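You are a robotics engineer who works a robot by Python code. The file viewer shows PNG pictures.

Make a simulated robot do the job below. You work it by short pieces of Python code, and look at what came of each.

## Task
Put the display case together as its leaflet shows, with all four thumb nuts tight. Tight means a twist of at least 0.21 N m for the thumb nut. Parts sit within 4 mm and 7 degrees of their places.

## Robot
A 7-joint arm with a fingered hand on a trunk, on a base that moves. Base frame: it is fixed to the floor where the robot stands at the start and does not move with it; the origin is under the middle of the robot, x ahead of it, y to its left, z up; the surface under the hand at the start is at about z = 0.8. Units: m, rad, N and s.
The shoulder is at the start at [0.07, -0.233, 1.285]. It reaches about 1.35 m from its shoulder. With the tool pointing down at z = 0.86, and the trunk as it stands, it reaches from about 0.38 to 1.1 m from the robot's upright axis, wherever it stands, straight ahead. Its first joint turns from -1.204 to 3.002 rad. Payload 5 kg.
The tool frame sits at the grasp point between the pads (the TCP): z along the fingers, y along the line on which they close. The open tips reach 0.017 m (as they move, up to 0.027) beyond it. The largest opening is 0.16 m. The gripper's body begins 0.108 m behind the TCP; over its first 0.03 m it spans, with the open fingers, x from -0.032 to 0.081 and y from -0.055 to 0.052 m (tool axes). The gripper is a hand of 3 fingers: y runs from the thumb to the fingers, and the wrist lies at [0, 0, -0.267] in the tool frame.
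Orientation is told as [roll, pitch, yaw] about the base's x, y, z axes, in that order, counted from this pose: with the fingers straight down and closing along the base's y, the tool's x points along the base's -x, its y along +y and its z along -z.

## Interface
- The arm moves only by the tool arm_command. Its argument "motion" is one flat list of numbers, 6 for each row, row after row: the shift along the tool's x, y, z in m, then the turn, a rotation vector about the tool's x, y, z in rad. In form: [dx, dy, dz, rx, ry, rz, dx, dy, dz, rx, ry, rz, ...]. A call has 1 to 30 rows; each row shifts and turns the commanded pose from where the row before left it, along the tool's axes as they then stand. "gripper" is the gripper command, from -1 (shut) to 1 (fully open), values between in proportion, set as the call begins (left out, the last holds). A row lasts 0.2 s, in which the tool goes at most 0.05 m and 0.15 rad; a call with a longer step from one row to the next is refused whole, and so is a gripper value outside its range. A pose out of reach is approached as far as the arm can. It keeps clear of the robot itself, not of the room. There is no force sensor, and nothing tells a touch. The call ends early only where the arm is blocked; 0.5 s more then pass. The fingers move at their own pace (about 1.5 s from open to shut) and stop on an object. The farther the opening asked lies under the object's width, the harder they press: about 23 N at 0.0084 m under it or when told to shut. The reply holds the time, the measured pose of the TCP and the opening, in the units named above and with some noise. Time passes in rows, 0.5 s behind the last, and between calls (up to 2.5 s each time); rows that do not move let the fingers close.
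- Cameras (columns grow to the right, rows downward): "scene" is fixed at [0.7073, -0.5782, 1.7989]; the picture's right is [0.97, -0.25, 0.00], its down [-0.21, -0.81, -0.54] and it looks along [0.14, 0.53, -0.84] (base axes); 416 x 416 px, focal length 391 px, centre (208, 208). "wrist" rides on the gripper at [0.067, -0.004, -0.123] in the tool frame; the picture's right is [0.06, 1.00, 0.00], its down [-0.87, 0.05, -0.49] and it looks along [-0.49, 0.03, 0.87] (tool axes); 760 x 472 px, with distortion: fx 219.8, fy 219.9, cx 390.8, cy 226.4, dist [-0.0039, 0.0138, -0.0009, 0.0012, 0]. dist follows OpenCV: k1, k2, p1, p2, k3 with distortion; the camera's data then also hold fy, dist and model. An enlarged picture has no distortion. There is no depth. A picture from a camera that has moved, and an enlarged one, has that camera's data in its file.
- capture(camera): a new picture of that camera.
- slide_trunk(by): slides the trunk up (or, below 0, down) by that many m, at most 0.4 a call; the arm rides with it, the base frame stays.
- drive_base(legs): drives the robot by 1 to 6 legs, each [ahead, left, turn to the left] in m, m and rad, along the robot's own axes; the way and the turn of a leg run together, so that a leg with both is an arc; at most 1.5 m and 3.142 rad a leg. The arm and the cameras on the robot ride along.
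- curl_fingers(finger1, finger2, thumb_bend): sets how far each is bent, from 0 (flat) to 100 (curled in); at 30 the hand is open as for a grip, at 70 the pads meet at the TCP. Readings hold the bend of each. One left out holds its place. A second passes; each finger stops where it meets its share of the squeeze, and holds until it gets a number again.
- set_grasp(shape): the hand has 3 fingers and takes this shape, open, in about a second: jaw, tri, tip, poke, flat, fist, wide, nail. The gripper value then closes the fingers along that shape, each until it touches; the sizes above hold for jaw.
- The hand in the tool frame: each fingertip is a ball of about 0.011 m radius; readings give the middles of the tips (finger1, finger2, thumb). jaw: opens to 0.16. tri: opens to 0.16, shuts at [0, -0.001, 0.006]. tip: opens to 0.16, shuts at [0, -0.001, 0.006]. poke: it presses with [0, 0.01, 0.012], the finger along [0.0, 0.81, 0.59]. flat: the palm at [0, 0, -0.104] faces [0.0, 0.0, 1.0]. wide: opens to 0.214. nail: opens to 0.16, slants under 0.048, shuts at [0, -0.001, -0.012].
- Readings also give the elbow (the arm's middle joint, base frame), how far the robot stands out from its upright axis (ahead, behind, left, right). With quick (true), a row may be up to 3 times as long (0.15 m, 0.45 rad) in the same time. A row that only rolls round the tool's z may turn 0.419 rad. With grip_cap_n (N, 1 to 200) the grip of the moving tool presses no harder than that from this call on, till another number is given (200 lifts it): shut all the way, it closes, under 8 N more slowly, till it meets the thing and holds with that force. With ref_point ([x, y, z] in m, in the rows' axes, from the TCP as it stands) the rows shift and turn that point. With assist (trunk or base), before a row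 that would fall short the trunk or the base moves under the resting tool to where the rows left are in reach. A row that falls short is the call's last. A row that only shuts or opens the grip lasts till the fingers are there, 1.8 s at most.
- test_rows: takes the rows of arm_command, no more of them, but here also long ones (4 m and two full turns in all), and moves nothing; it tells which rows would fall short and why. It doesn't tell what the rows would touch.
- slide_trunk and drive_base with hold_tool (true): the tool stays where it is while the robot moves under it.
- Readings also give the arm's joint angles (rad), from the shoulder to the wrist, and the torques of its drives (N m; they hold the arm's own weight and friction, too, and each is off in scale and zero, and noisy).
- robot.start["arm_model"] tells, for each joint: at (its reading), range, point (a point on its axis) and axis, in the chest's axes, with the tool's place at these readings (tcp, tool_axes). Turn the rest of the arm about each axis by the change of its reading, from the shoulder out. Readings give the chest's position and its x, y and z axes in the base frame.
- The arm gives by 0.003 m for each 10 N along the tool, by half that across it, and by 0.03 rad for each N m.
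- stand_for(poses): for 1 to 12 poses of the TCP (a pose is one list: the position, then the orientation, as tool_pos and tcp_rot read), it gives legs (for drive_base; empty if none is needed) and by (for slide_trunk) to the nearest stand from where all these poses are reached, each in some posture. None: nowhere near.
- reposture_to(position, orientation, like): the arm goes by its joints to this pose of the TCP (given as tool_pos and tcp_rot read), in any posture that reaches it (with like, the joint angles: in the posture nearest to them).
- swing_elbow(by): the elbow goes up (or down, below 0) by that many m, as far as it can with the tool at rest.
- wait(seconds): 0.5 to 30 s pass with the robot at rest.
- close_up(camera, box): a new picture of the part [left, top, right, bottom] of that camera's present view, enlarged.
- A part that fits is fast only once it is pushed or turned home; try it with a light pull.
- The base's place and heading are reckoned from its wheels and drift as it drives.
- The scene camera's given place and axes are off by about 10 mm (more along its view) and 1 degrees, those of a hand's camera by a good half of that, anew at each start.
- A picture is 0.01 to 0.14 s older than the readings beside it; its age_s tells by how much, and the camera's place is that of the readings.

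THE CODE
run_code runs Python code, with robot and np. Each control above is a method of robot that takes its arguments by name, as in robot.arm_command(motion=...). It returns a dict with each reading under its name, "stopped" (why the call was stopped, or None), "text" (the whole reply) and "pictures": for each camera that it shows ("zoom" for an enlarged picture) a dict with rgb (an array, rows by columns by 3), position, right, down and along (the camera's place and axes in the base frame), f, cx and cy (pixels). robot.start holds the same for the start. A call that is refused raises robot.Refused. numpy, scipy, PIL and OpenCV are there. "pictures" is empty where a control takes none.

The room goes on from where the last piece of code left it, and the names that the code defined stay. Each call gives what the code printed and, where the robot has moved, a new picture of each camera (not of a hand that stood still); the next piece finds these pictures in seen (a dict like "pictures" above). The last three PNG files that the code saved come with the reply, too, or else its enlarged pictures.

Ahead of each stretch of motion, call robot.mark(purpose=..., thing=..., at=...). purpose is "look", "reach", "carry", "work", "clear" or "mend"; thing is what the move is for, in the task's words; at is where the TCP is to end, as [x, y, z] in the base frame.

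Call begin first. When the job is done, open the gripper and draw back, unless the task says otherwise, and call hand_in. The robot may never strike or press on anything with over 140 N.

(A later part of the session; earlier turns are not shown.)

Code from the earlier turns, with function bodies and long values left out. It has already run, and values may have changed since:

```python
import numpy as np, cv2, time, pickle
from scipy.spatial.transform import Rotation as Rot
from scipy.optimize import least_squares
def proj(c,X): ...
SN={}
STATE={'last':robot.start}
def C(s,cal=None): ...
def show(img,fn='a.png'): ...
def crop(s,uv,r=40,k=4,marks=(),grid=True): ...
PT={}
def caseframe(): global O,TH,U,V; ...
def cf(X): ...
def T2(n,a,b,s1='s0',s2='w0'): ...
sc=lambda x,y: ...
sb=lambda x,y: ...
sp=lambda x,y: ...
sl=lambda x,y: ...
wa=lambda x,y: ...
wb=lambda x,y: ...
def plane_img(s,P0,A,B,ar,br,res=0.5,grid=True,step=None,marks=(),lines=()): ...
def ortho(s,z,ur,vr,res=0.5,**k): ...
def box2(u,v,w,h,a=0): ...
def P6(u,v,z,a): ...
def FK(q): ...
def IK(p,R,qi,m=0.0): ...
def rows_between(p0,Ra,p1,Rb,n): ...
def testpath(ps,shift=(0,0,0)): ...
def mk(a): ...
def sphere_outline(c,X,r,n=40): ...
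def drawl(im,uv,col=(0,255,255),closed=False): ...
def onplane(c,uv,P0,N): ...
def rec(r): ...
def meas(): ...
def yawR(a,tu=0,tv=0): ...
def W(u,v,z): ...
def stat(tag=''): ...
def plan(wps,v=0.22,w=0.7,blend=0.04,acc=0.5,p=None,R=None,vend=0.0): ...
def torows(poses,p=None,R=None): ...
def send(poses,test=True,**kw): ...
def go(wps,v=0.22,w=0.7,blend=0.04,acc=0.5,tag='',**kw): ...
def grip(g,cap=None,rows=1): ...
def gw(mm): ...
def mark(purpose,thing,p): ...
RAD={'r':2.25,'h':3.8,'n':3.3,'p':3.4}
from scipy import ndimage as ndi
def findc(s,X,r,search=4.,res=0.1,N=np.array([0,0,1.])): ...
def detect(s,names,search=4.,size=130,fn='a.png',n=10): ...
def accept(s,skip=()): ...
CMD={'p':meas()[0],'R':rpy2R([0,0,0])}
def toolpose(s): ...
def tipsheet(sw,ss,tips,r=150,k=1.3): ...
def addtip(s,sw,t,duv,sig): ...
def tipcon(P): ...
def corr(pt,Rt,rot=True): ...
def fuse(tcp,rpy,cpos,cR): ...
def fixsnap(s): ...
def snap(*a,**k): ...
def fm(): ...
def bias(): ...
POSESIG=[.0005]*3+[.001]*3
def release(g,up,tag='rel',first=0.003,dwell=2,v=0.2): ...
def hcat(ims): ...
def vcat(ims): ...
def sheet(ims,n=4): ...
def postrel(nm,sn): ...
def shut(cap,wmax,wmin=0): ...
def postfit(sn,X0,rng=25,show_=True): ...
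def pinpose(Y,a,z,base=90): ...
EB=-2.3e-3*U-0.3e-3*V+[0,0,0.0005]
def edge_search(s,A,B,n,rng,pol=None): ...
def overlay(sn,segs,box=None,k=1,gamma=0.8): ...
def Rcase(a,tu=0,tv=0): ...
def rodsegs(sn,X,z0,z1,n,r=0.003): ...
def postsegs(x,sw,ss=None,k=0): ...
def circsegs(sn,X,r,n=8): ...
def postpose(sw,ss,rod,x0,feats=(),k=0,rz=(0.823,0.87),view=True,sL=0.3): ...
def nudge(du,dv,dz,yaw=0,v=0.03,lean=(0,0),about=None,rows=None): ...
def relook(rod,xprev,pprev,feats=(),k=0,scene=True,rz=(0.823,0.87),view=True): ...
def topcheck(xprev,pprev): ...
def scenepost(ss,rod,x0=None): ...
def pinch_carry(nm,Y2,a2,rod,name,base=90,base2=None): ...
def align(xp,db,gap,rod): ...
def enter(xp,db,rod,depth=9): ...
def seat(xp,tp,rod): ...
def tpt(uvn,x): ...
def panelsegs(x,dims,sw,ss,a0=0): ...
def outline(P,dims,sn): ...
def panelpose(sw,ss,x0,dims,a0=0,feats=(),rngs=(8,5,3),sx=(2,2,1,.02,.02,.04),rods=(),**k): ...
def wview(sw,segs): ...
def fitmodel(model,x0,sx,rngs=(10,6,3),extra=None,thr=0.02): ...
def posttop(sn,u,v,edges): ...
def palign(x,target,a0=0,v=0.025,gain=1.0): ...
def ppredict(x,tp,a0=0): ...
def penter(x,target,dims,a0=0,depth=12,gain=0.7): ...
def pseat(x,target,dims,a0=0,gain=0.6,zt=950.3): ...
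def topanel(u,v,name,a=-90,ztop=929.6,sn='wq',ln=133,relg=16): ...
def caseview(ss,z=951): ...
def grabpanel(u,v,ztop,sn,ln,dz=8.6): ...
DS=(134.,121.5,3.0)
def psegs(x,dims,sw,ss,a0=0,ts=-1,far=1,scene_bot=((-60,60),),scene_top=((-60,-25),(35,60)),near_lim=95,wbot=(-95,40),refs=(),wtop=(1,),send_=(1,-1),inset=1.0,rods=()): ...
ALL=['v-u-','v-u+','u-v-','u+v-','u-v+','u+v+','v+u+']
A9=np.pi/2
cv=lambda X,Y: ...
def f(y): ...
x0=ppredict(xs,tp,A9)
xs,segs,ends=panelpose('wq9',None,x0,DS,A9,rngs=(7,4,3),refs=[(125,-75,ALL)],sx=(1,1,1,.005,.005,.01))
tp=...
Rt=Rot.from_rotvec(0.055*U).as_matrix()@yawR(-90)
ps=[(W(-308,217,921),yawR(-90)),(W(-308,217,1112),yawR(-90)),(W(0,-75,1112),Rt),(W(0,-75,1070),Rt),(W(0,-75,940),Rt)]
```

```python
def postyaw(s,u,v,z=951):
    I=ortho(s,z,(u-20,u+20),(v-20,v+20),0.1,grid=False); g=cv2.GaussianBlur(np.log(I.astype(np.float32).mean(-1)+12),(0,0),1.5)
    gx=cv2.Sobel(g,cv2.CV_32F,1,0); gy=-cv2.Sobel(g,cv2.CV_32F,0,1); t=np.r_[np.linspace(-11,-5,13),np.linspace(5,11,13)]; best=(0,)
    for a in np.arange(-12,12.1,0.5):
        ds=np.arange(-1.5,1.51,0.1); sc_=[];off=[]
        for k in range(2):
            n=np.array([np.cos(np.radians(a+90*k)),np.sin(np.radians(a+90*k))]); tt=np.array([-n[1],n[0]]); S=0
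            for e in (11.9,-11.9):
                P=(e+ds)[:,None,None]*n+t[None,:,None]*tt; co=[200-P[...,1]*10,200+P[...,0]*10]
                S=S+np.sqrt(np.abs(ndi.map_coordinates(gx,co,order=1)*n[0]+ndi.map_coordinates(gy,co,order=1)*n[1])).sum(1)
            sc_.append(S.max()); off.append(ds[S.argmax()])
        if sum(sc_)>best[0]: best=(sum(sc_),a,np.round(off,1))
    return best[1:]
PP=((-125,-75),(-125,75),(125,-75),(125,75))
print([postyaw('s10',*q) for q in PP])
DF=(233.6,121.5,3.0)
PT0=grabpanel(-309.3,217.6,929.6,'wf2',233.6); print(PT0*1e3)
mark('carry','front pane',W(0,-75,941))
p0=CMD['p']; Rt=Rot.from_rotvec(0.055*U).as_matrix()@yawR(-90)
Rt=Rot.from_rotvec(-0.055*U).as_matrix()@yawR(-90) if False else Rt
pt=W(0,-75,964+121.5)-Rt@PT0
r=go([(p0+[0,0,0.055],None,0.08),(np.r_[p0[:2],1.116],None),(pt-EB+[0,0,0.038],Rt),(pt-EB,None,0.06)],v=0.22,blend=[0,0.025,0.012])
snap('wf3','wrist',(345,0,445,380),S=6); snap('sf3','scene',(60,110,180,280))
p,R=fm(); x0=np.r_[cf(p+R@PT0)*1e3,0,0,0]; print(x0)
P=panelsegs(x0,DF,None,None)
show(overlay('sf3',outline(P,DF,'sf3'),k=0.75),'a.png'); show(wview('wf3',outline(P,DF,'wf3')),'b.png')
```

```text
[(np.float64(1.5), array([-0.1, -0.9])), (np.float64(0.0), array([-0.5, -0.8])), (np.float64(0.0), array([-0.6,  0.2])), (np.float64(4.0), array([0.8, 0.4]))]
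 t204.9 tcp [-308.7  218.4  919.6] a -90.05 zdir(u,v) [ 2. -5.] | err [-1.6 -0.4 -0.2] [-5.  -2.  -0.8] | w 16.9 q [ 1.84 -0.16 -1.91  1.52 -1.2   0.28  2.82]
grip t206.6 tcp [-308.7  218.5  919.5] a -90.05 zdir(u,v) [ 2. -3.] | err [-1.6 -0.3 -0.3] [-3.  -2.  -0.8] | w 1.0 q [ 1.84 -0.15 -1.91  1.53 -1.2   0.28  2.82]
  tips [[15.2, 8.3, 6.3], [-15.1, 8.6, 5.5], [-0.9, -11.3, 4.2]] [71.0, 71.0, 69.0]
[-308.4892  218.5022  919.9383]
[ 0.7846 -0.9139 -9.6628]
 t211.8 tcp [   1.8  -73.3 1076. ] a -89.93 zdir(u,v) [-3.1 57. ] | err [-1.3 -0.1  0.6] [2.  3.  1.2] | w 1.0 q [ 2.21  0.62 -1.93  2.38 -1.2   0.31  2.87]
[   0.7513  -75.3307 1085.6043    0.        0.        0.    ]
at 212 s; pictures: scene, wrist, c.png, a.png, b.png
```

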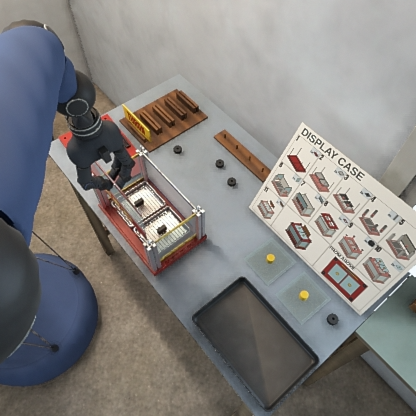

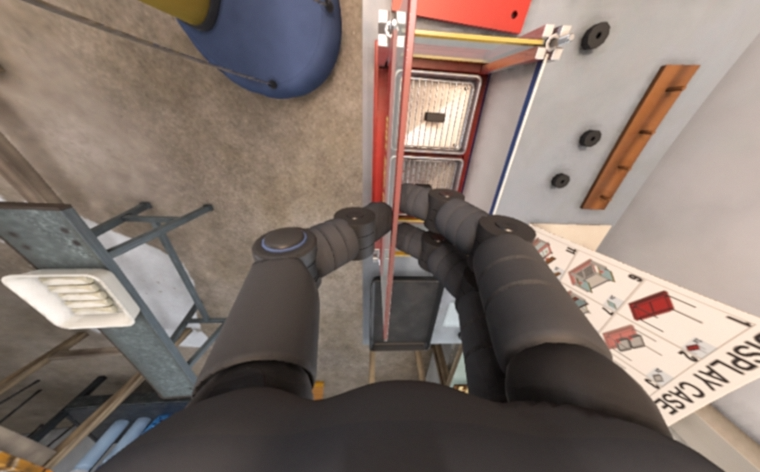

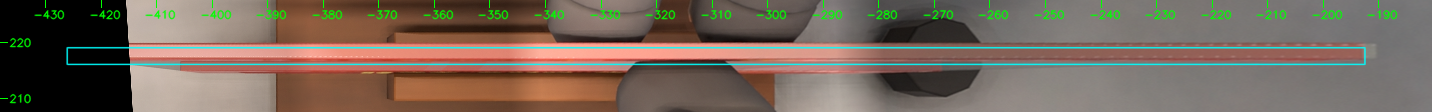

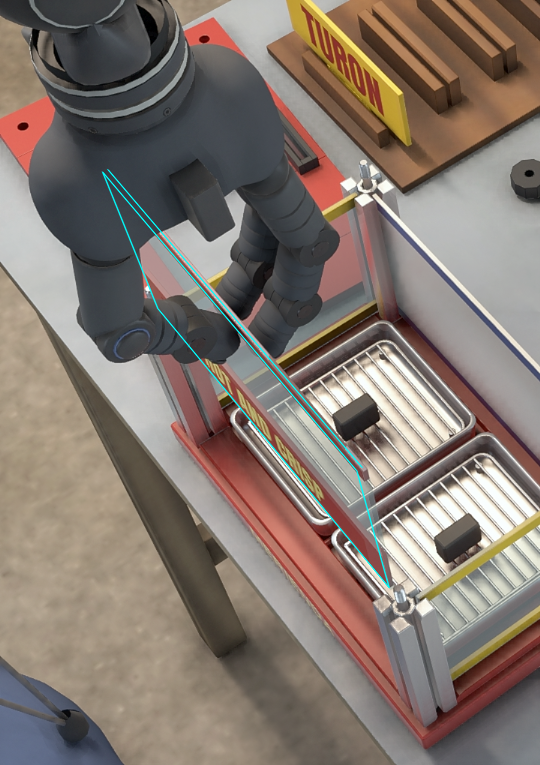

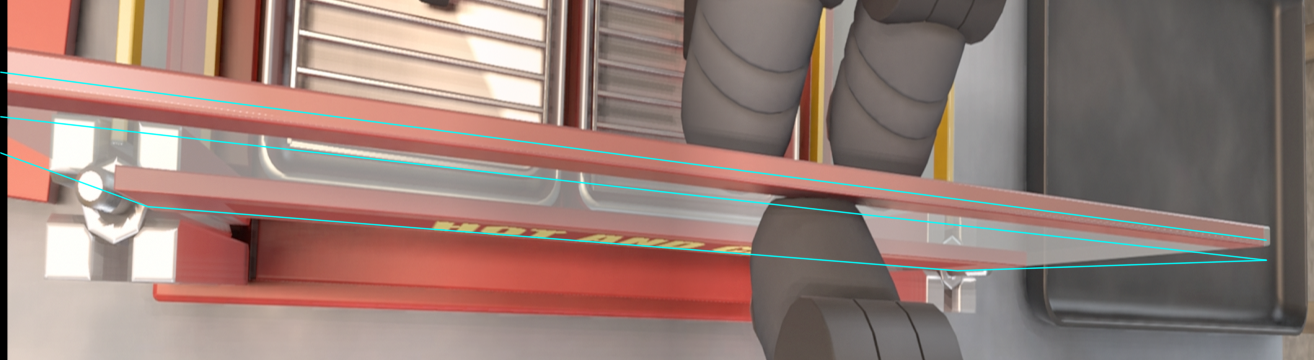

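```python
REFF=[(-125,-75,['v-u-','v-u+','u-v-','u+v-','u-v+','u+v+']),(125,-75,['v-u-','v-u+','u+v-'])]
KW=dict(refs=REFF,scene_bot=((-20,108),),scene_top=((0,110),),send_=(1,),inset=1.3,wbot=(-105,35),wtop=(1,))
xf,segs,ends=panelpose('wf3','sf3',x0+[0.5,1.5,0,0.002,0,0.012],DF,0,rngs=(8,5,3),sx=(1.5,1,1,.005,.007,.02),**KW)
show(wview('wf3',segs),'b.png'); show(overlay('sf3',segs,(250,430,600,850),1.2),'a.png')
```

```text
top [   1.69  -73.59 1086.45] yaw,pitch,lean mrad [-1.  -2.4 15.4] d [ 0.1 -0.2 -0.4  0.2 -0.8  2.2] med 0.48 | bottom ends [-114.8  -75.3  964.7] [118.8 -75.6 965.2] sd [0.8 0.2 0.6 1.  5.6 1.2]
at 212 s; pictures: b.png, a.png
```

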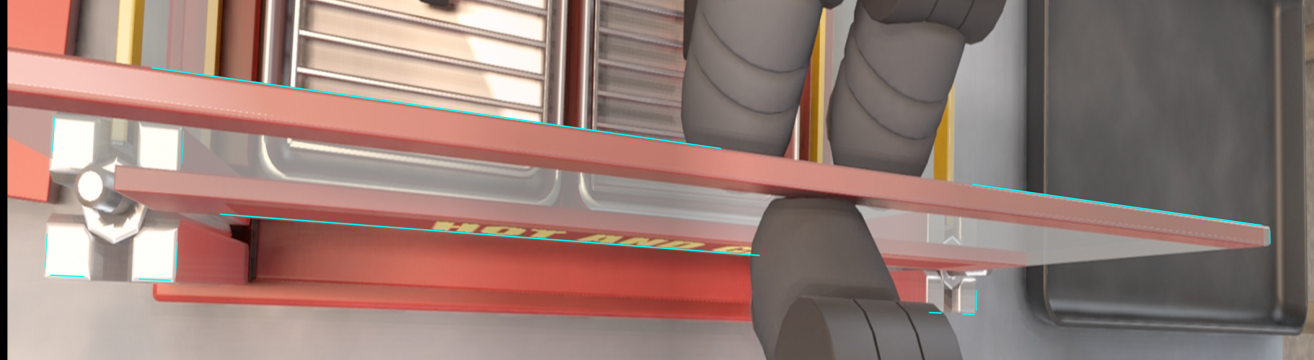

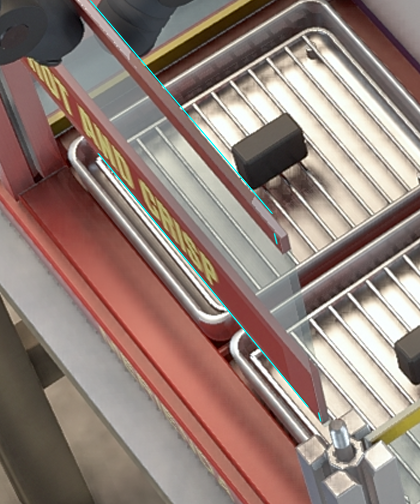

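```python
def endview(sw,x,dims,a0=0):
    P=panelsegs(x,dims,None,None,a0); o=[]
    for s,z in ((-1,-dims[1]),(1,0)):
        X=cf(P(s*dims[0]/2,0,z))*1e3; o.append(ortho(sw,X[2],(X[0]-12,X[0]+12),(X[1]-8,X[1]+8),0.06,step=2,lines=[[tuple(cf(P(s*dims[0]/2-s*a,b,z))[:2]*1e3) for a,b in((9,-1.5),(0,-1.5),(0,1.5),(9,1.5))]]))
    return o
def sceneend(ss,x,dims):
    P=panelsegs(x,dims,None,None); o=[]
    for z in (0,-dims[1]):
        uv=proj(C(ss),P(dims[0]/2,0,z)); o.append(overlay(ss,outline(P,dims,ss),(uv[0]-30,uv[1]-33,uv[0]+30,uv[1]+33),4))
    return o
show(hcat(endview('wf3',xf,DF)+sceneend('sf3',xf,DF)))
```

```text
at 212 s; pictures: a.png
```

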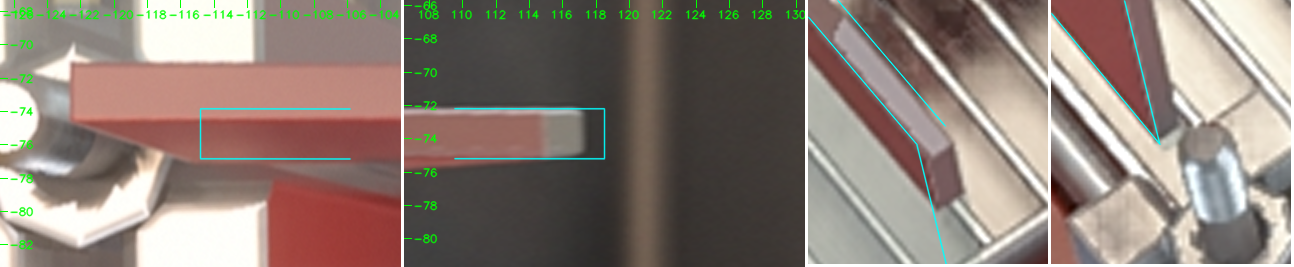

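```python
tp=toolpose('wf3'); xf[0]=1.4; xf[4]=-0.001; xf[2]=1085.6; DF=(234.,120.8,3.0)
palign(xf,(0,-75.2,1076.0))
x0=ppredict(xf,tp); print(x0)
snap('wf4','wrist',(345,0,445,380),S=6); snap('sf4','scene',(90,170,170,260))
KW['inset']=0.0; KW['send_']=()
xf,segs,ends=panelpose('wf4','sf4',x0,DF,0,rngs=(8,5,3),sx=(1,1,1,.005,.004,.01),**KW)
show(wview('wf4',segs),'b.png'); show(hcat(endview('wf4',xf,DF)+sceneend('sf4',xf,DF)))
```

```text
t212.8 tcp [  -1.4  -75.  1065.6] a -89.88 zdir(u,v) [-2.1 69.9] | err [-3.1 -0.3 -0.2] [-0.4  1.   1.1] | w 1.0 q [ 2.19  0.62 -1.93  2.4  -1.2   0.28  2.89]
[  -0.8361  -75.9168 1075.2249    0.0011   -0.0027    0.0007]
top [  -0.18  -76.01 1075.62] yaw,pitch,lean mrad [-1.5 -4.4  2.6] d [-0.   0.5 -0.2 -0.6 -1.4  2.1] med 0.64 | bottom ends [-116.6  -76.1  954.3] [117.4 -76.5 955.3] sd [0.9 0.2 0.6 1.  3.7 1.2]
at 213 s; pictures: scene, wrist, b.png, a.png
```

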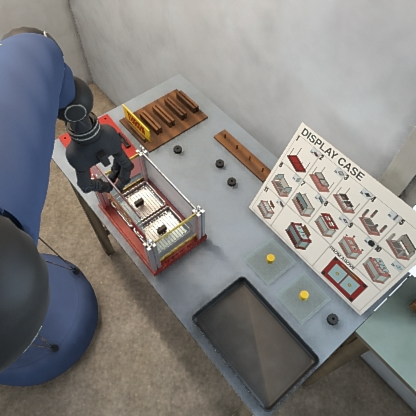

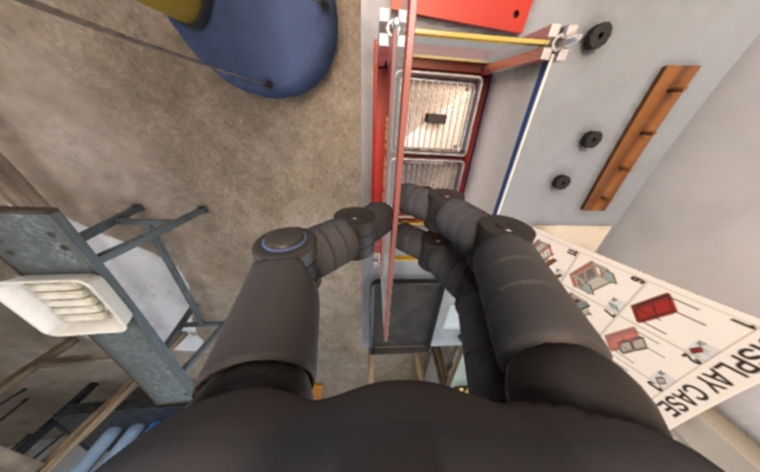

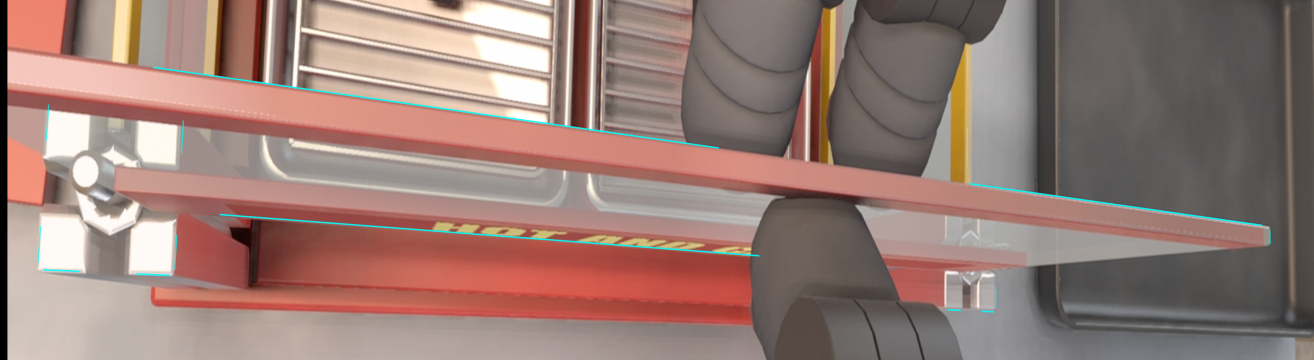

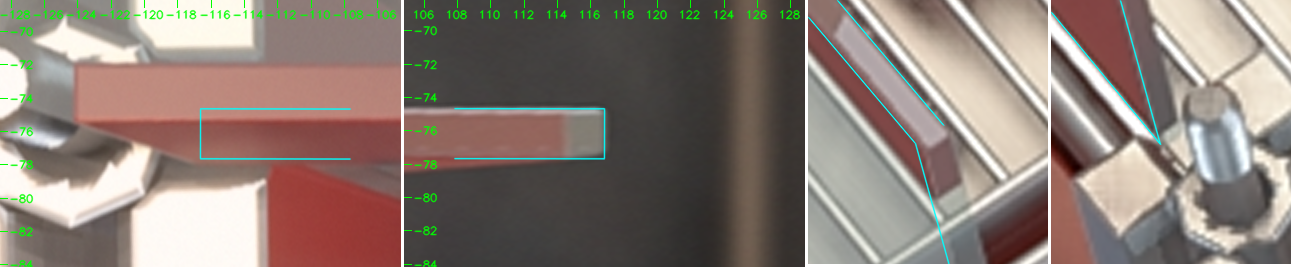

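```python
tp=toolpose('wf4'); xf[0]=-0.5; xf[4]=-0.003
penter(xf,(0,-75.2),DF,0,depth=12,gain=0.5)
x0=ppredict(xf,tp); print(x0,STATE['last']['joint torques'])
snap('wf5','wrist',(345,0,445,380),S=6); snap('sf5','scene',(90,170,170,260))
KW['scene_bot']=((-20,80),)
xf,segs,ends=panelpose('wf5','sf5',x0,DF,0,rngs=(8,5,3),sx=(1,1,1,.005,.004,.01),**KW)
show(wview('wf5',segs),'b.png'); show(overlay('sf5',segs,(100,100,480,540)))
```

```text
enter t214.7 tcp [  -2.6  -73.  1050.6] a -89.88 zdir(u,v) [-2.1 69.9] | err [-4.6  0.7  0.6] [-1.7 -0.5  0.4] | w 1.0 q [ 2.17  0.61 -1.95  2.4  -1.19  0.24  2.89]
[  -1.3857  -73.9004 1059.8935    0.0023   -0.0014    0.0033] [39.89, -5.81, 21.71, -11.49, -0.16, -0.32, -0.49]
top [  -0.68  -74.77 1060.28] yaw,pitch,lean mrad [-0.4 -2.7  2.5] d [-0.6  0.6  0.1 -0.7 -1.8  2.5] med 0.57 | bottom ends [-117.4  -75.   939.2] [116.6 -75.1 939.8] sd [0.9 0.2 0.6 1.1 3.6 1.2]
at 215 s; pictures: scene, wrist, b.png, a.png
```

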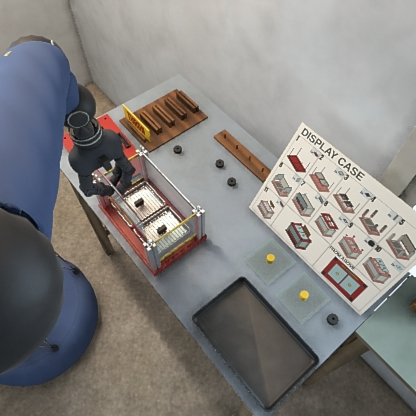

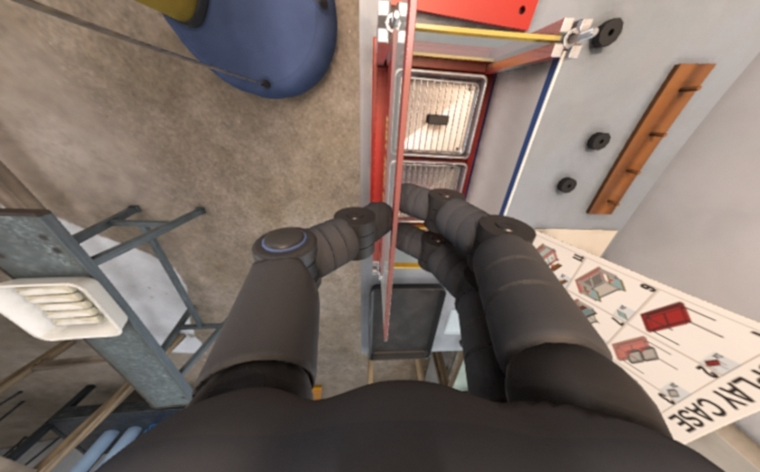

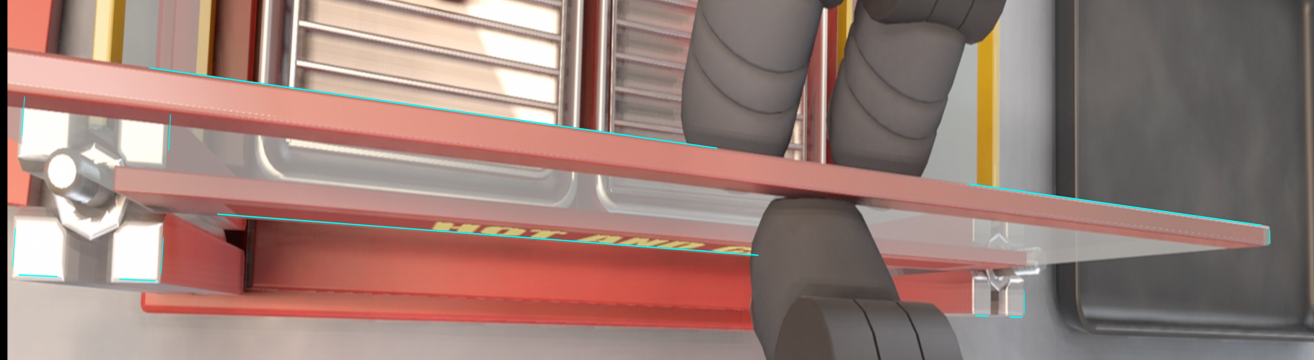

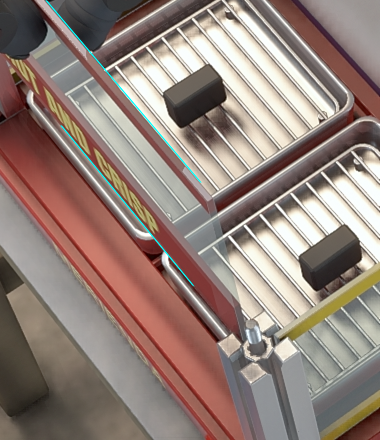

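```python
tp=toolpose('wf5'); pseat(xf,(0,-75.2),DF,0,zt=950.0); xe=ppredict(xf,tp); print(xe)
FO=(PT['hFL']+PT['hFR']+PT['hBL']+PT['hBR'])/4; fu=PT['hFR']+PT['hBR']-PT['hFL']-PT['hBL']; fu[2]=0; fu/=np.linalg.norm(fu); fv=np.array([-fu[1],fu[0],0]); FA=np.degrees(np.arctan2(fu@V,fu@U))
print(cf(FO)*1e3,FA)
show(plane_img('w0',FO,fu,fv,(-150,150),(-100,100),0.27,step=10,lines=[box2(0,0,282,182)]),'a.png')
show(hcat([plane_img(s,FO-0.091*fv+0.141*fu,fv,np.array([0,0,1.]),(-10,40),(-16,6),0.1,step=2) for s in ('s0',)]+[plane_img('w0',FO-0.101*fu,fv,np.array([0,0,1.]),(-10,40),(-16,6),0.1,step=2)]),'b.png')
```

```text
seat t217.4 tcp [  0.9 -74.9 940.8] a -89.88 zdir(u,v) [-2.1 69.9] | err [-1.6 -0.8  1.1] [-3.2 -2.1  0.2] | w 1.1 q [ 2.    0.58 -2.04  2.39 -1.14  0.01  2.87]
[39.76, -4.72, 21.02, -6.77, -0.22, -0.64, -0.53]
[  1.2135 -74.8527 950.1548   0.0013  -0.0034   0.0026]
[-311.0075   29.3142  809.4626] -3.3903904625786874
at 217 s; pictures: scene, wrist, a.png, b.png
```

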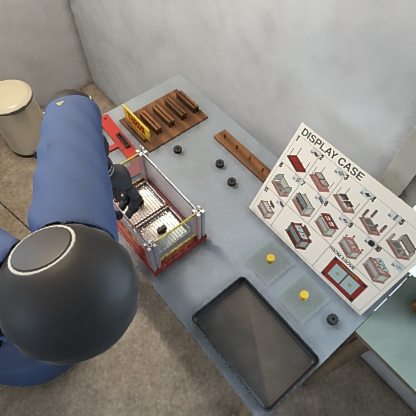

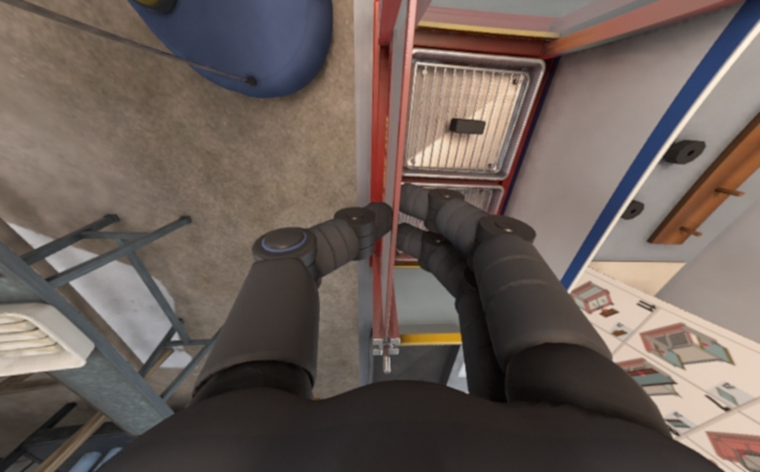

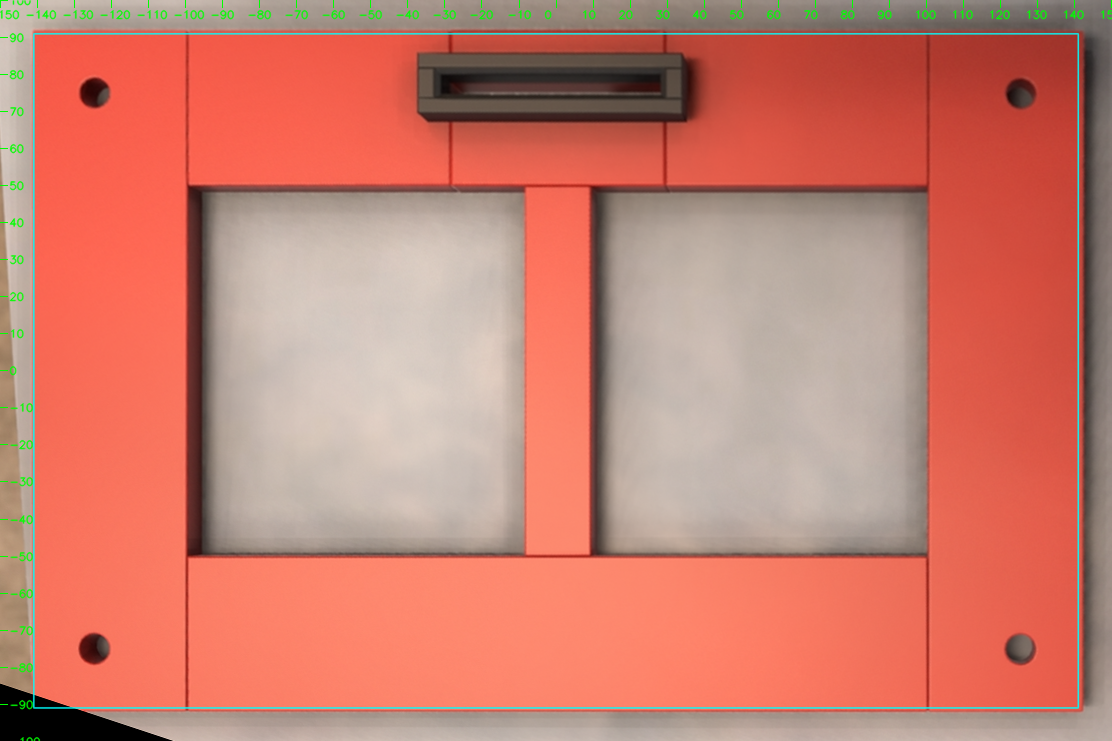

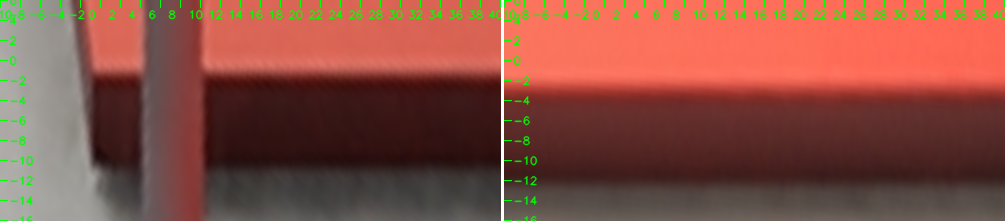

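```python
mark('clear','front pane',CMD['p']+[0,0,0.07])
p0=CMD['p']; fo=cf(FO)*1e3; mark('reach','top frame',W(fo[0],fo[1],817.5))
EB=-2.5e-3*U-0.2e-3*V+[0,0,0.0002]
poses=[(p0,CMD['R'])]*3+plan([(np.r_[p0[:2],1.015],None),(W(fo[0],fo[1],1015)-EB,yawR(FA)),(W(fo[0],fo[1],850)-EB,None,0.18)],v=0.24,w=0.72,blend=[0.02,0.04])
r=send(poses,gripper=gw(36)); stat(); print(r['fingertips'])
snap('wt1','wrist',(100,50,700,300),S=3); p,R=fm(); print(cf(p)*1e3)
a=detect('wt1',['hFL','hFR','hBL','hBR'],4,fn=None)
show(vcat([a,plane_img('wt1',FO,fu,fv,(-60,60),(-60,60),0.3,step=10,lines=[box2(0,0,18,100)])]),'a.png')
snap('s11','scene',(85,135,215,280)); show(caseview('s11'),'c.png')
```

```text
t223.2 tcp [-310.9   28.2  848.6] a -3.59 zdir(u,v) [-2.2 -2.9] | err [-2.4 -1.3 -1.2] [-2.9  2.2 -3.4] | w 35.8 q [ 1.88 -0.12 -2.03  2.   -1.    0.09  1.69]
[[0.0149, 0.0272, 0.0055], [-0.0151, 0.028, 0.0063], [0.0, -0.0295, 0.0044]]
[-310.3566   27.8205  849.5411]
at 223 s; pictures: scene, wrist, a.png, c.png
```

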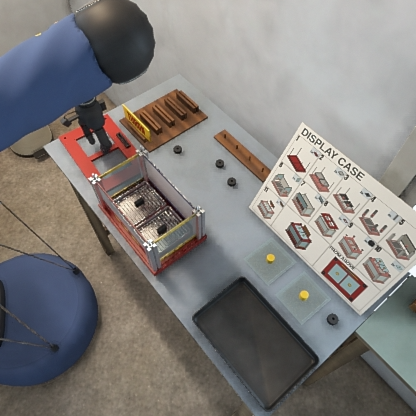

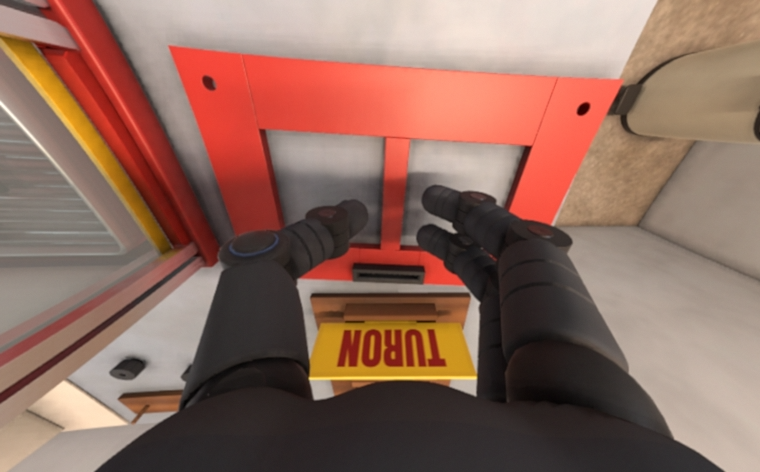

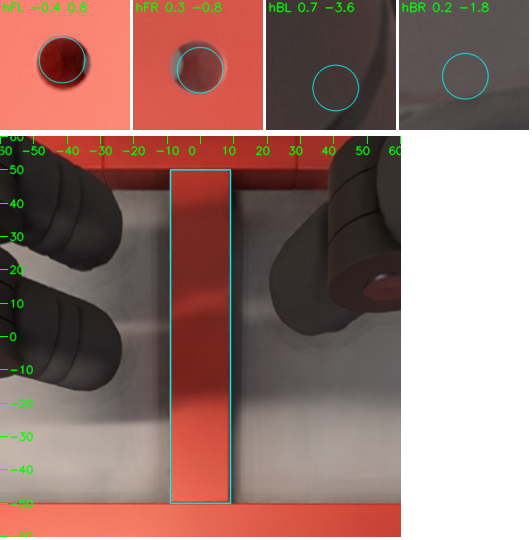

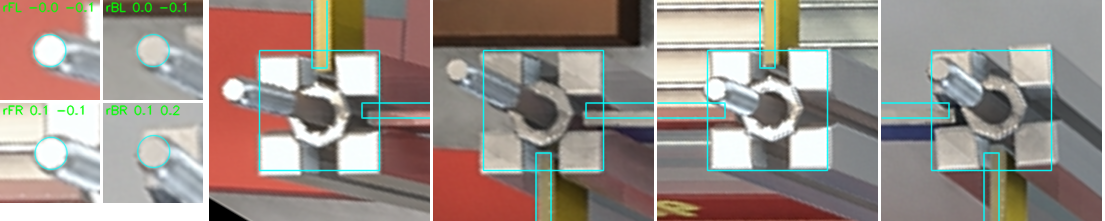

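```python
RAD['h']=4.05
print([postyaw('s11',*q) for q in PP])
xf0=np.array([0,-75,950.,0,0,0]); P=panelsegs(xf0,DF,None,None)
show(overlay('s11',outline(P,DF,'s11'),k=1.3))
```

```text
[(np.float64(1.5), array([-0.1, -1. ])), (np.float64(0.0), array([-0.5, -0.5])), (np.float64(0.5), array([0.9, 0.1])), (np.float64(3.5), array([0.7, 0.3]))]
at 223 s; pictures: a.png
```

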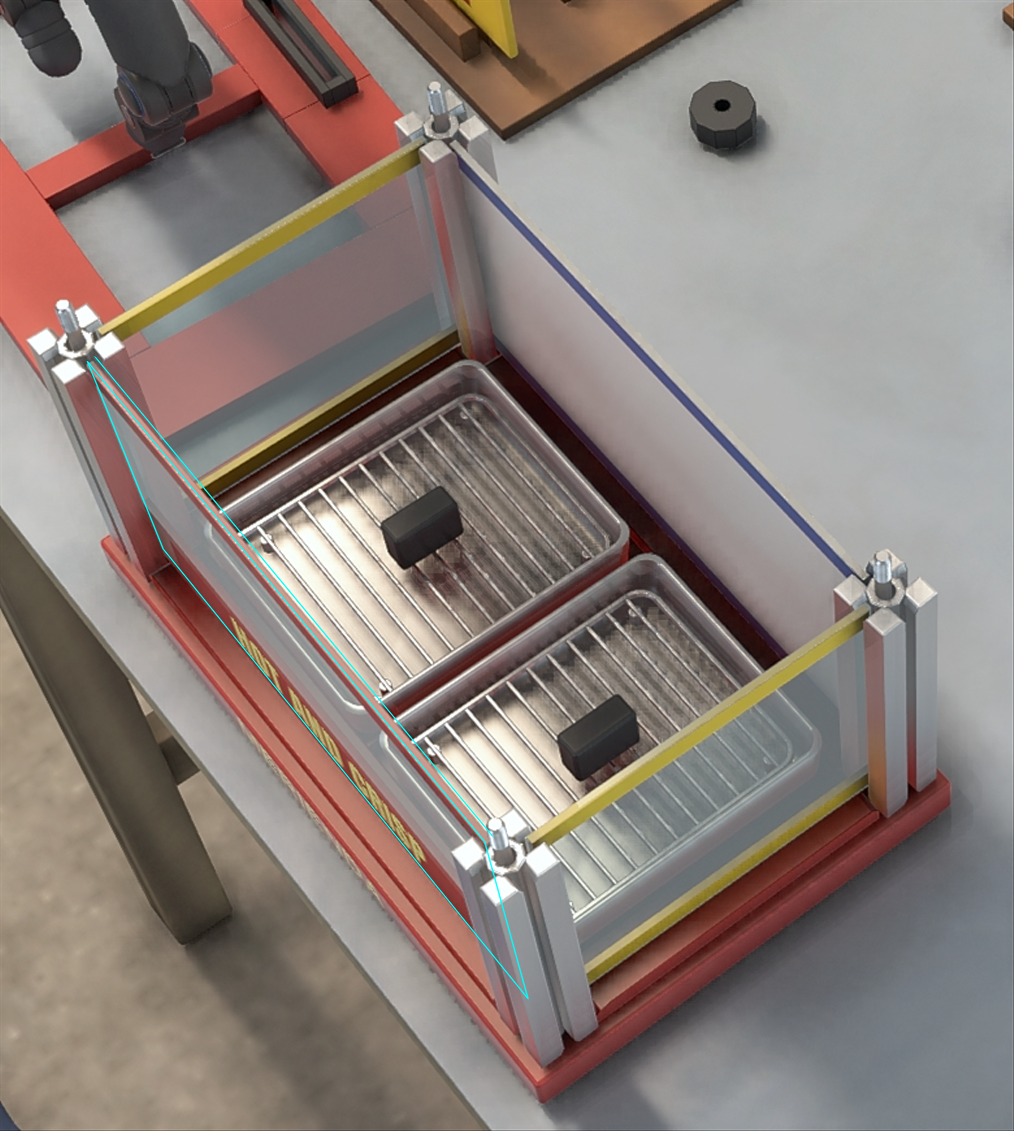

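```python
e=bias()
r=go([(W(fo[0]+0.8,fo[1],817.3)-e,Rot.from_rotvec([0,0,0.003]).as_matrix()@CMD['R'])],v=0.06); print(r['joint torques'])
r=grip(-1,cap=23,rows=5); print(r['joint torques'])
if 10<r['gripper_width']*1e3<20:
    mark('carry','top frame',W(0,0,969))
    r=go([(CMD['p']+[0,0,0.03],None)],v=0.04,acc=0.15); print(r['fingertips'],r['joint torques'])
    snap('wt2','wrist',(100,30,700,330),S=3); snap('st2','scene',(50,100,160,210))
    show(SN['st2']['img'])
```

```text
t224.5 tcp [-311.2   30.3  818.7] a -3.59 zdir(u,v) [-2.1 -1.9] | err [-2.9 -0.7  1.1] [-1.9  2.1 -6.4] | w 36.0 q [ 1.85 -0.14 -2.07  1.97 -0.97  0.06  1.68]
[44.5, 4.39, 22.86, -6.89, -0.21, -0.06, -0.33]
grip t226.0 tcp [-311.6   30.5  819.1] a -3.59 zdir(u,v) [-4.1 -1.7] | err [-3.2 -0.5  1.5] [-1.8  4.1 -6.4] | w 12.5 q [ 1.85 -0.14 -2.07  1.97 -0.97  0.06  1.68]
  tips [[15.3, 16.3, 5.3], [-15.3, 15.8, 6.6], [-0.5, -18.6, 4.6]] [67.0, 67.0, 66.0]
[43.7, 6.14, 18.9, -7.3, -0.68, -0.25, -0.48]
 t228.2 tcp [-310.6   31.4  848.9] a -3.59 zdir(u,v) [-2.2 -2.9] | err [-2.2  0.4  1.3] [-2.9  2.2 -6.4] | w 7.6 q [ 1.88 -0.12 -2.03  1.99 -1.    0.09  1.68]
[[0.0151, 0.0093, 0.0039], [-0.0153, 0.0089, 0.0051], [-0.0003, -0.0096, 0.0011]] [45.07, 4.64, 24.21, -9.2, -0.11, -0.35, -0.26]
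at 228 s; pictures: scene, wrist, a.png
```

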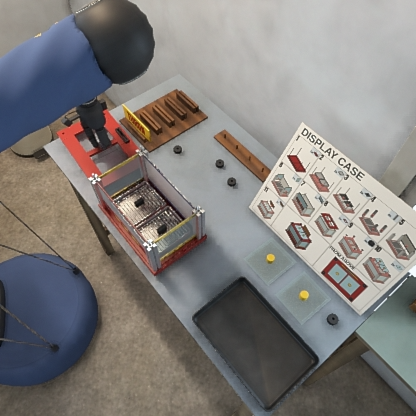

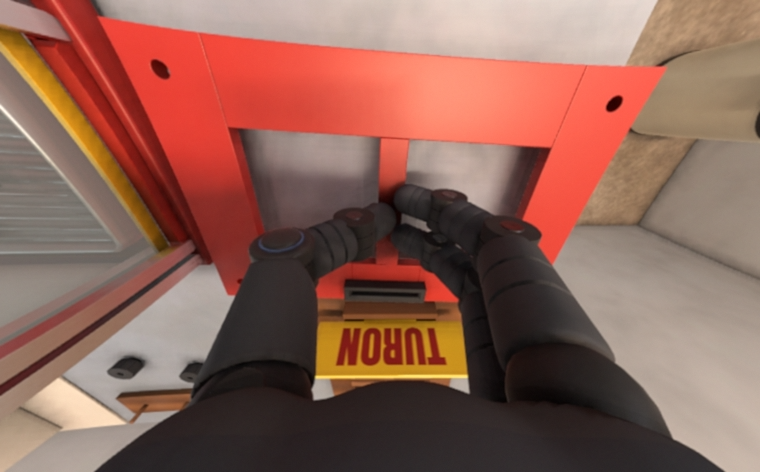

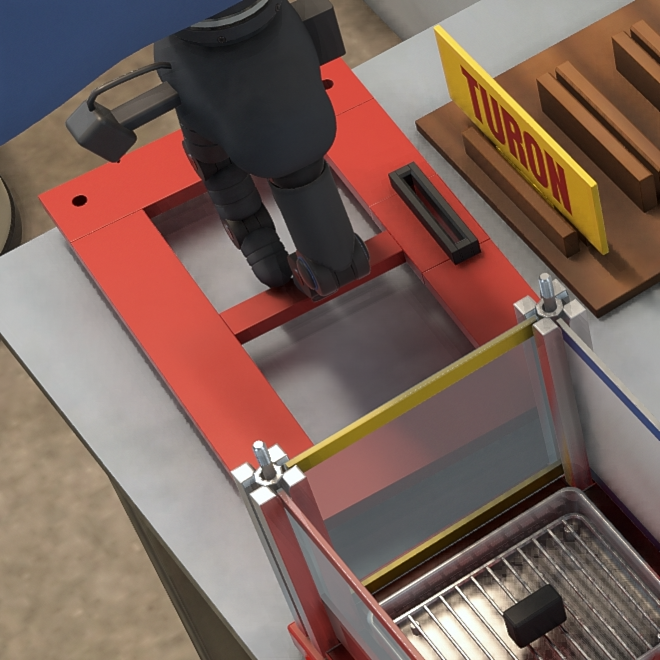

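```python
snap('wt3','wrist',(335,165,461,265),S=6)
a=np.uint8(255*(SN['wt3']['img']/255.)**0.5); b=np.uint8(255*(crop('st2',(295,275),70,4,grid=False)/255.)**0.5)
show(hcat([a,b]))
def framesegs(x,sw,ss=None,holes=((-1,-1),(1,-1)),sholes=(),edges=True):
    T=W(*x[:3]); R=Rcase(*x[3:6]); P=lambda a,b,z=0:T+R@np.array([a,b,z])*1e-3; S=[]
    for sn,hs in ((sw,holes),(ss,sholes)):
        for i,j in hs:
            for t in np.arange(12)*np.pi/6: S.append((sn,P(125*i+4.1*np.cos(t-.15),75*j+4.1*np.sin(t-.15)),P(125*i+4.1*np.cos(t+.15),75*j+4.1*np.sin(t+.15)),1))
    if edges:
        S+=[(sw,P(-135,-91.5),P(135,-91.5),14),(sw,P(-141.5,-85),P(-141.5,-10),6),(sw,P(141.5,-85),P(141.5,-10),6),(sw,P(-95,-50),P(-15,-50),5),(sw,P(15,-50),P(95,-50),5),(sw,P(-9,-46),P(-9,-25),3),(sw,P(9,-46),P(9,-25),3),(sw,P(-100,-88),P(-100,-52),0+3),(sw,P(100,-88),P(100,-52),3)][:7]
    return S
def framepose(sw,ss,x0,rngs=(10,5,3),sx=(3,3,3,.02,.03,.03),refs=None,**k):
    def model(x):
        SN[sw]['d']=x[6:12]; return framesegs(x[:6],sw,ss,**k)+(refs(sw) if refs else [])
    x,sd,m=fitmodel(model,np.r_[x0,np.zeros(6)],np.r_[sx,POSESIG],rngs=rngs)
    print('centre',np.round(x[:3],2),'yaw,lean u,lean v mrad',np.round(x[3:6]*1e3,1),'d',np.round(x[6:]*1e3,1),'med %.2f'%m,'sd',np.round(sd[:6]*[1,1,1,1e3,1e3,1e3],1))
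    return x[:6],model(x)
xt,segs=framepose('wt2','st2',np.r_[fo[0]+0.5,fo[1]+1,839,np.radians(FA),0,0],sholes=((-1,-1),))
show(overlay('wt2',segs,k=0.6),'b.png')
```

```text
centre [-308.68   29.53  839.53] yaw,lean u,lean v mrad [-66.5  11.5 -10.7] d [ 0.  -0.1  0.   0.1  0.  -0.1] med 0.39 sd [0.5 0.5 0.6 1.2 1.9 5.5]
at 228 s; pictures: a.png, b.png
```

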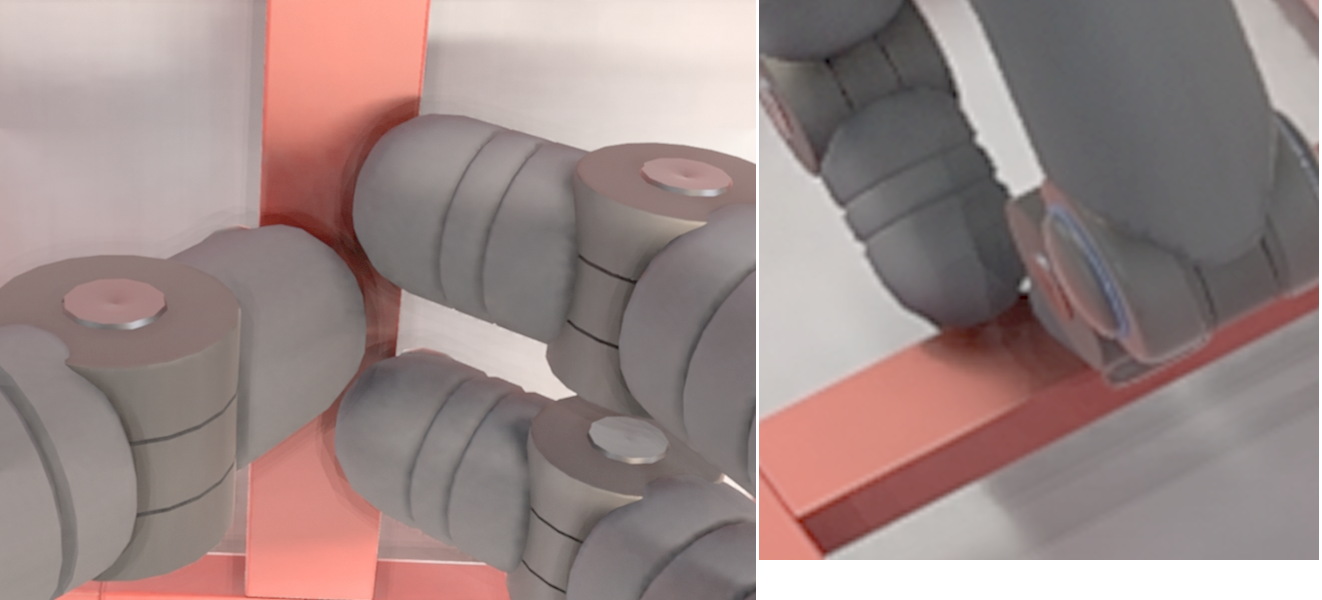

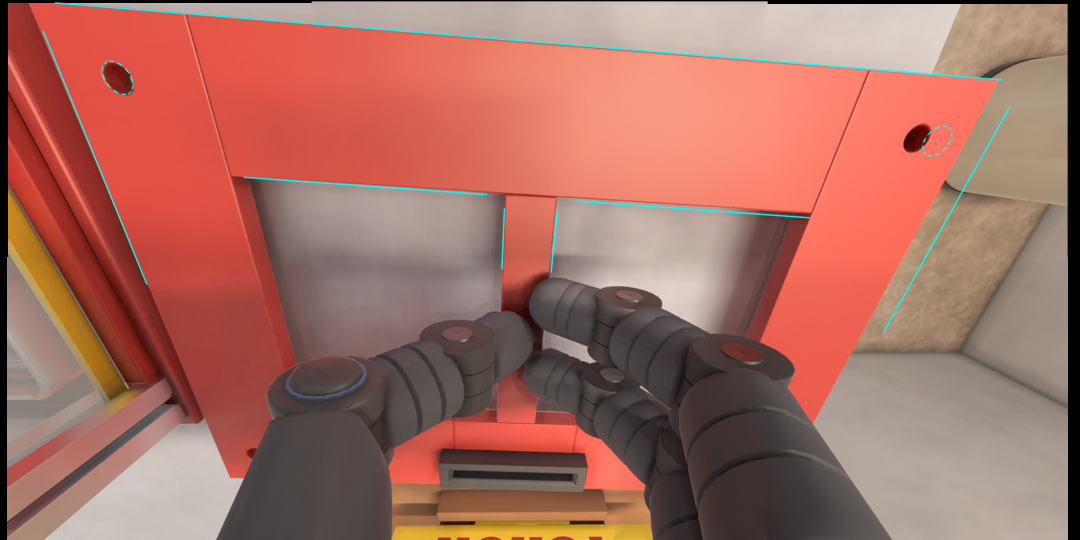

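```python
def f(y):
    T=W(*y[:3]); R=Rcase(*y[3:6]); P=lambda a,b,z=0:T+R@np.array([a,b,z])*1e-3; c=C('wt2'); k=1/0.6
    return np.r_[proj(c,P(125,-75))-np.array([118,78])*k,proj(c,P(-125,-75))-np.array([917,139])*k,proj(c,P(125,75))-np.array([252,453])*k,proj(c,P(141.5,91.5))-np.array([229,478])*k,proj(C('st2'),P(-125,-75))-(80,201),proj(C('st2'),P(-125,75))-(326,84)]
res=least_squares(f,xt,x_scale=[1,1,1,.01,.01,.01]); print(res.x,np.round(res.fun,1))
xt,segs=framepose('wt2','st2',res.x,rngs=(6,3),sholes=((-1,-1),))
p,R=fm(); print('in tool',R.T@(W(*xt[:3])-p)*1e3)
show(overlay('wt2',segs,k=0.5),'b.png')
```

```text
[-308.397    29.3357  835.1928   -0.0647   -0.0128   -0.002 ] [-0.1 -0.1 -0.4 -0.3  1.8  1.3 -1.5 -1.4 -0.2 -0.7  0.1 -0.6]
centre [-308.8    29.23  835.28] yaw,lean u,lean v mrad [-63.3 -16.1   1.4] d [ 0.1  0.  -0.1 -0.   0.1  0. ] med 0.55 sd [0.4 0.3 0.5 1.1 1.5 3.8]
in tool [ 1.6496 -2.1258 13.2323]
at 228 s; pictures: b.png
```

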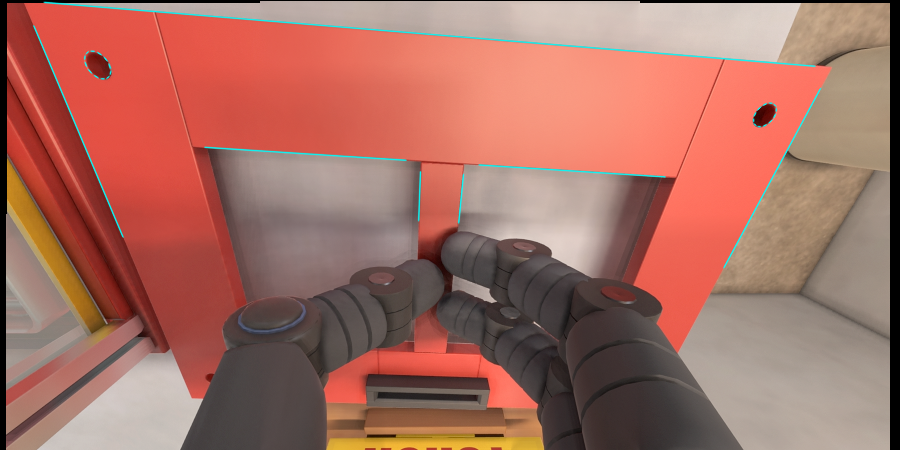

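```python
def sideview(ss,x):
    T=W(*x[:3]); R=Rcase(*x[3:6]); im=plane_img(ss,T+R[:,0]*0.009,R[:,1],R[:,2],(-30,30),(-16,14),0.09,step=2,lines=[[(-30,0),(30,0)],[(-30,-10),(30,-10)]])
    return np.uint8(255*(im/255.)**0.55)
a=sideview('st2',xt)
r=rec(robot.wait(seconds=2.0)); stat(); print(r['fingertips'],r['bend'],r['joint torques'])
snap('wt4','wrist',(100,30,700,330),S=3); snap('st4','scene',(50,100,160,210))
x4,segs=framepose('wt4','st4',xt,rngs=(6,3),sholes=((-1,-1),)); p,R=toolpose('wt4'); print('in tool',R.T@(W(*x4[:3])-p)*1e3)
p,R=toolpose('wt2'); print('before ',R.T@(W(*xt[:3])-p)*1e3)
for sl_ in (np.s_[80:180,130:260],np.s_[180:280,1480:1600]): print(cv2.phaseCorrelate(np.float32(SN['wt2']['img'][sl_][...,0]),np.float32(SN['wt4']['img'][sl_][...,0])))
show(hcat([a,sideview('st4',x4)]))
```

```text
t230.2 tcp [-310.6   31.4  848.9] a -3.59 zdir(u,v) [-2.2 -2.9] | err [-2.2  0.4  1.3] [-2.9  2.2 -6.4] | w 7.6 q [ 1.88 -0.12 -2.03  1.99 -1.    0.09  1.68]
[[0.0151, 0.0093, 0.0039], [-0.0153, 0.0089, 0.0051], [-0.0003, -0.0096, 0.0011]] [71.0, 71.0, 69.0] [46.14, 4.0, 24.7, -9.52, -0.38, -0.16, -0.33]
centre [-308.74   29.18  835.22] yaw,lean u,lean v mrad [-63.3 -16.3   1.1] d [ 0. -0. -0.  0.  0. -0.] med 0.58 sd [0.4 0.3 0.5 1.1 1.5 3.8]
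in tool [ 1.6428 -2.2034 13.2987]
before  [ 1.644  -2.205  13.3051]
((0.4624375691222298, -0.04130402522886811), 1.020442121717665)
((-0.06786262051762293, -0.06145571583747511), 1.0337082347869873)
at 230 s; pictures: scene, wrist, a.png
```

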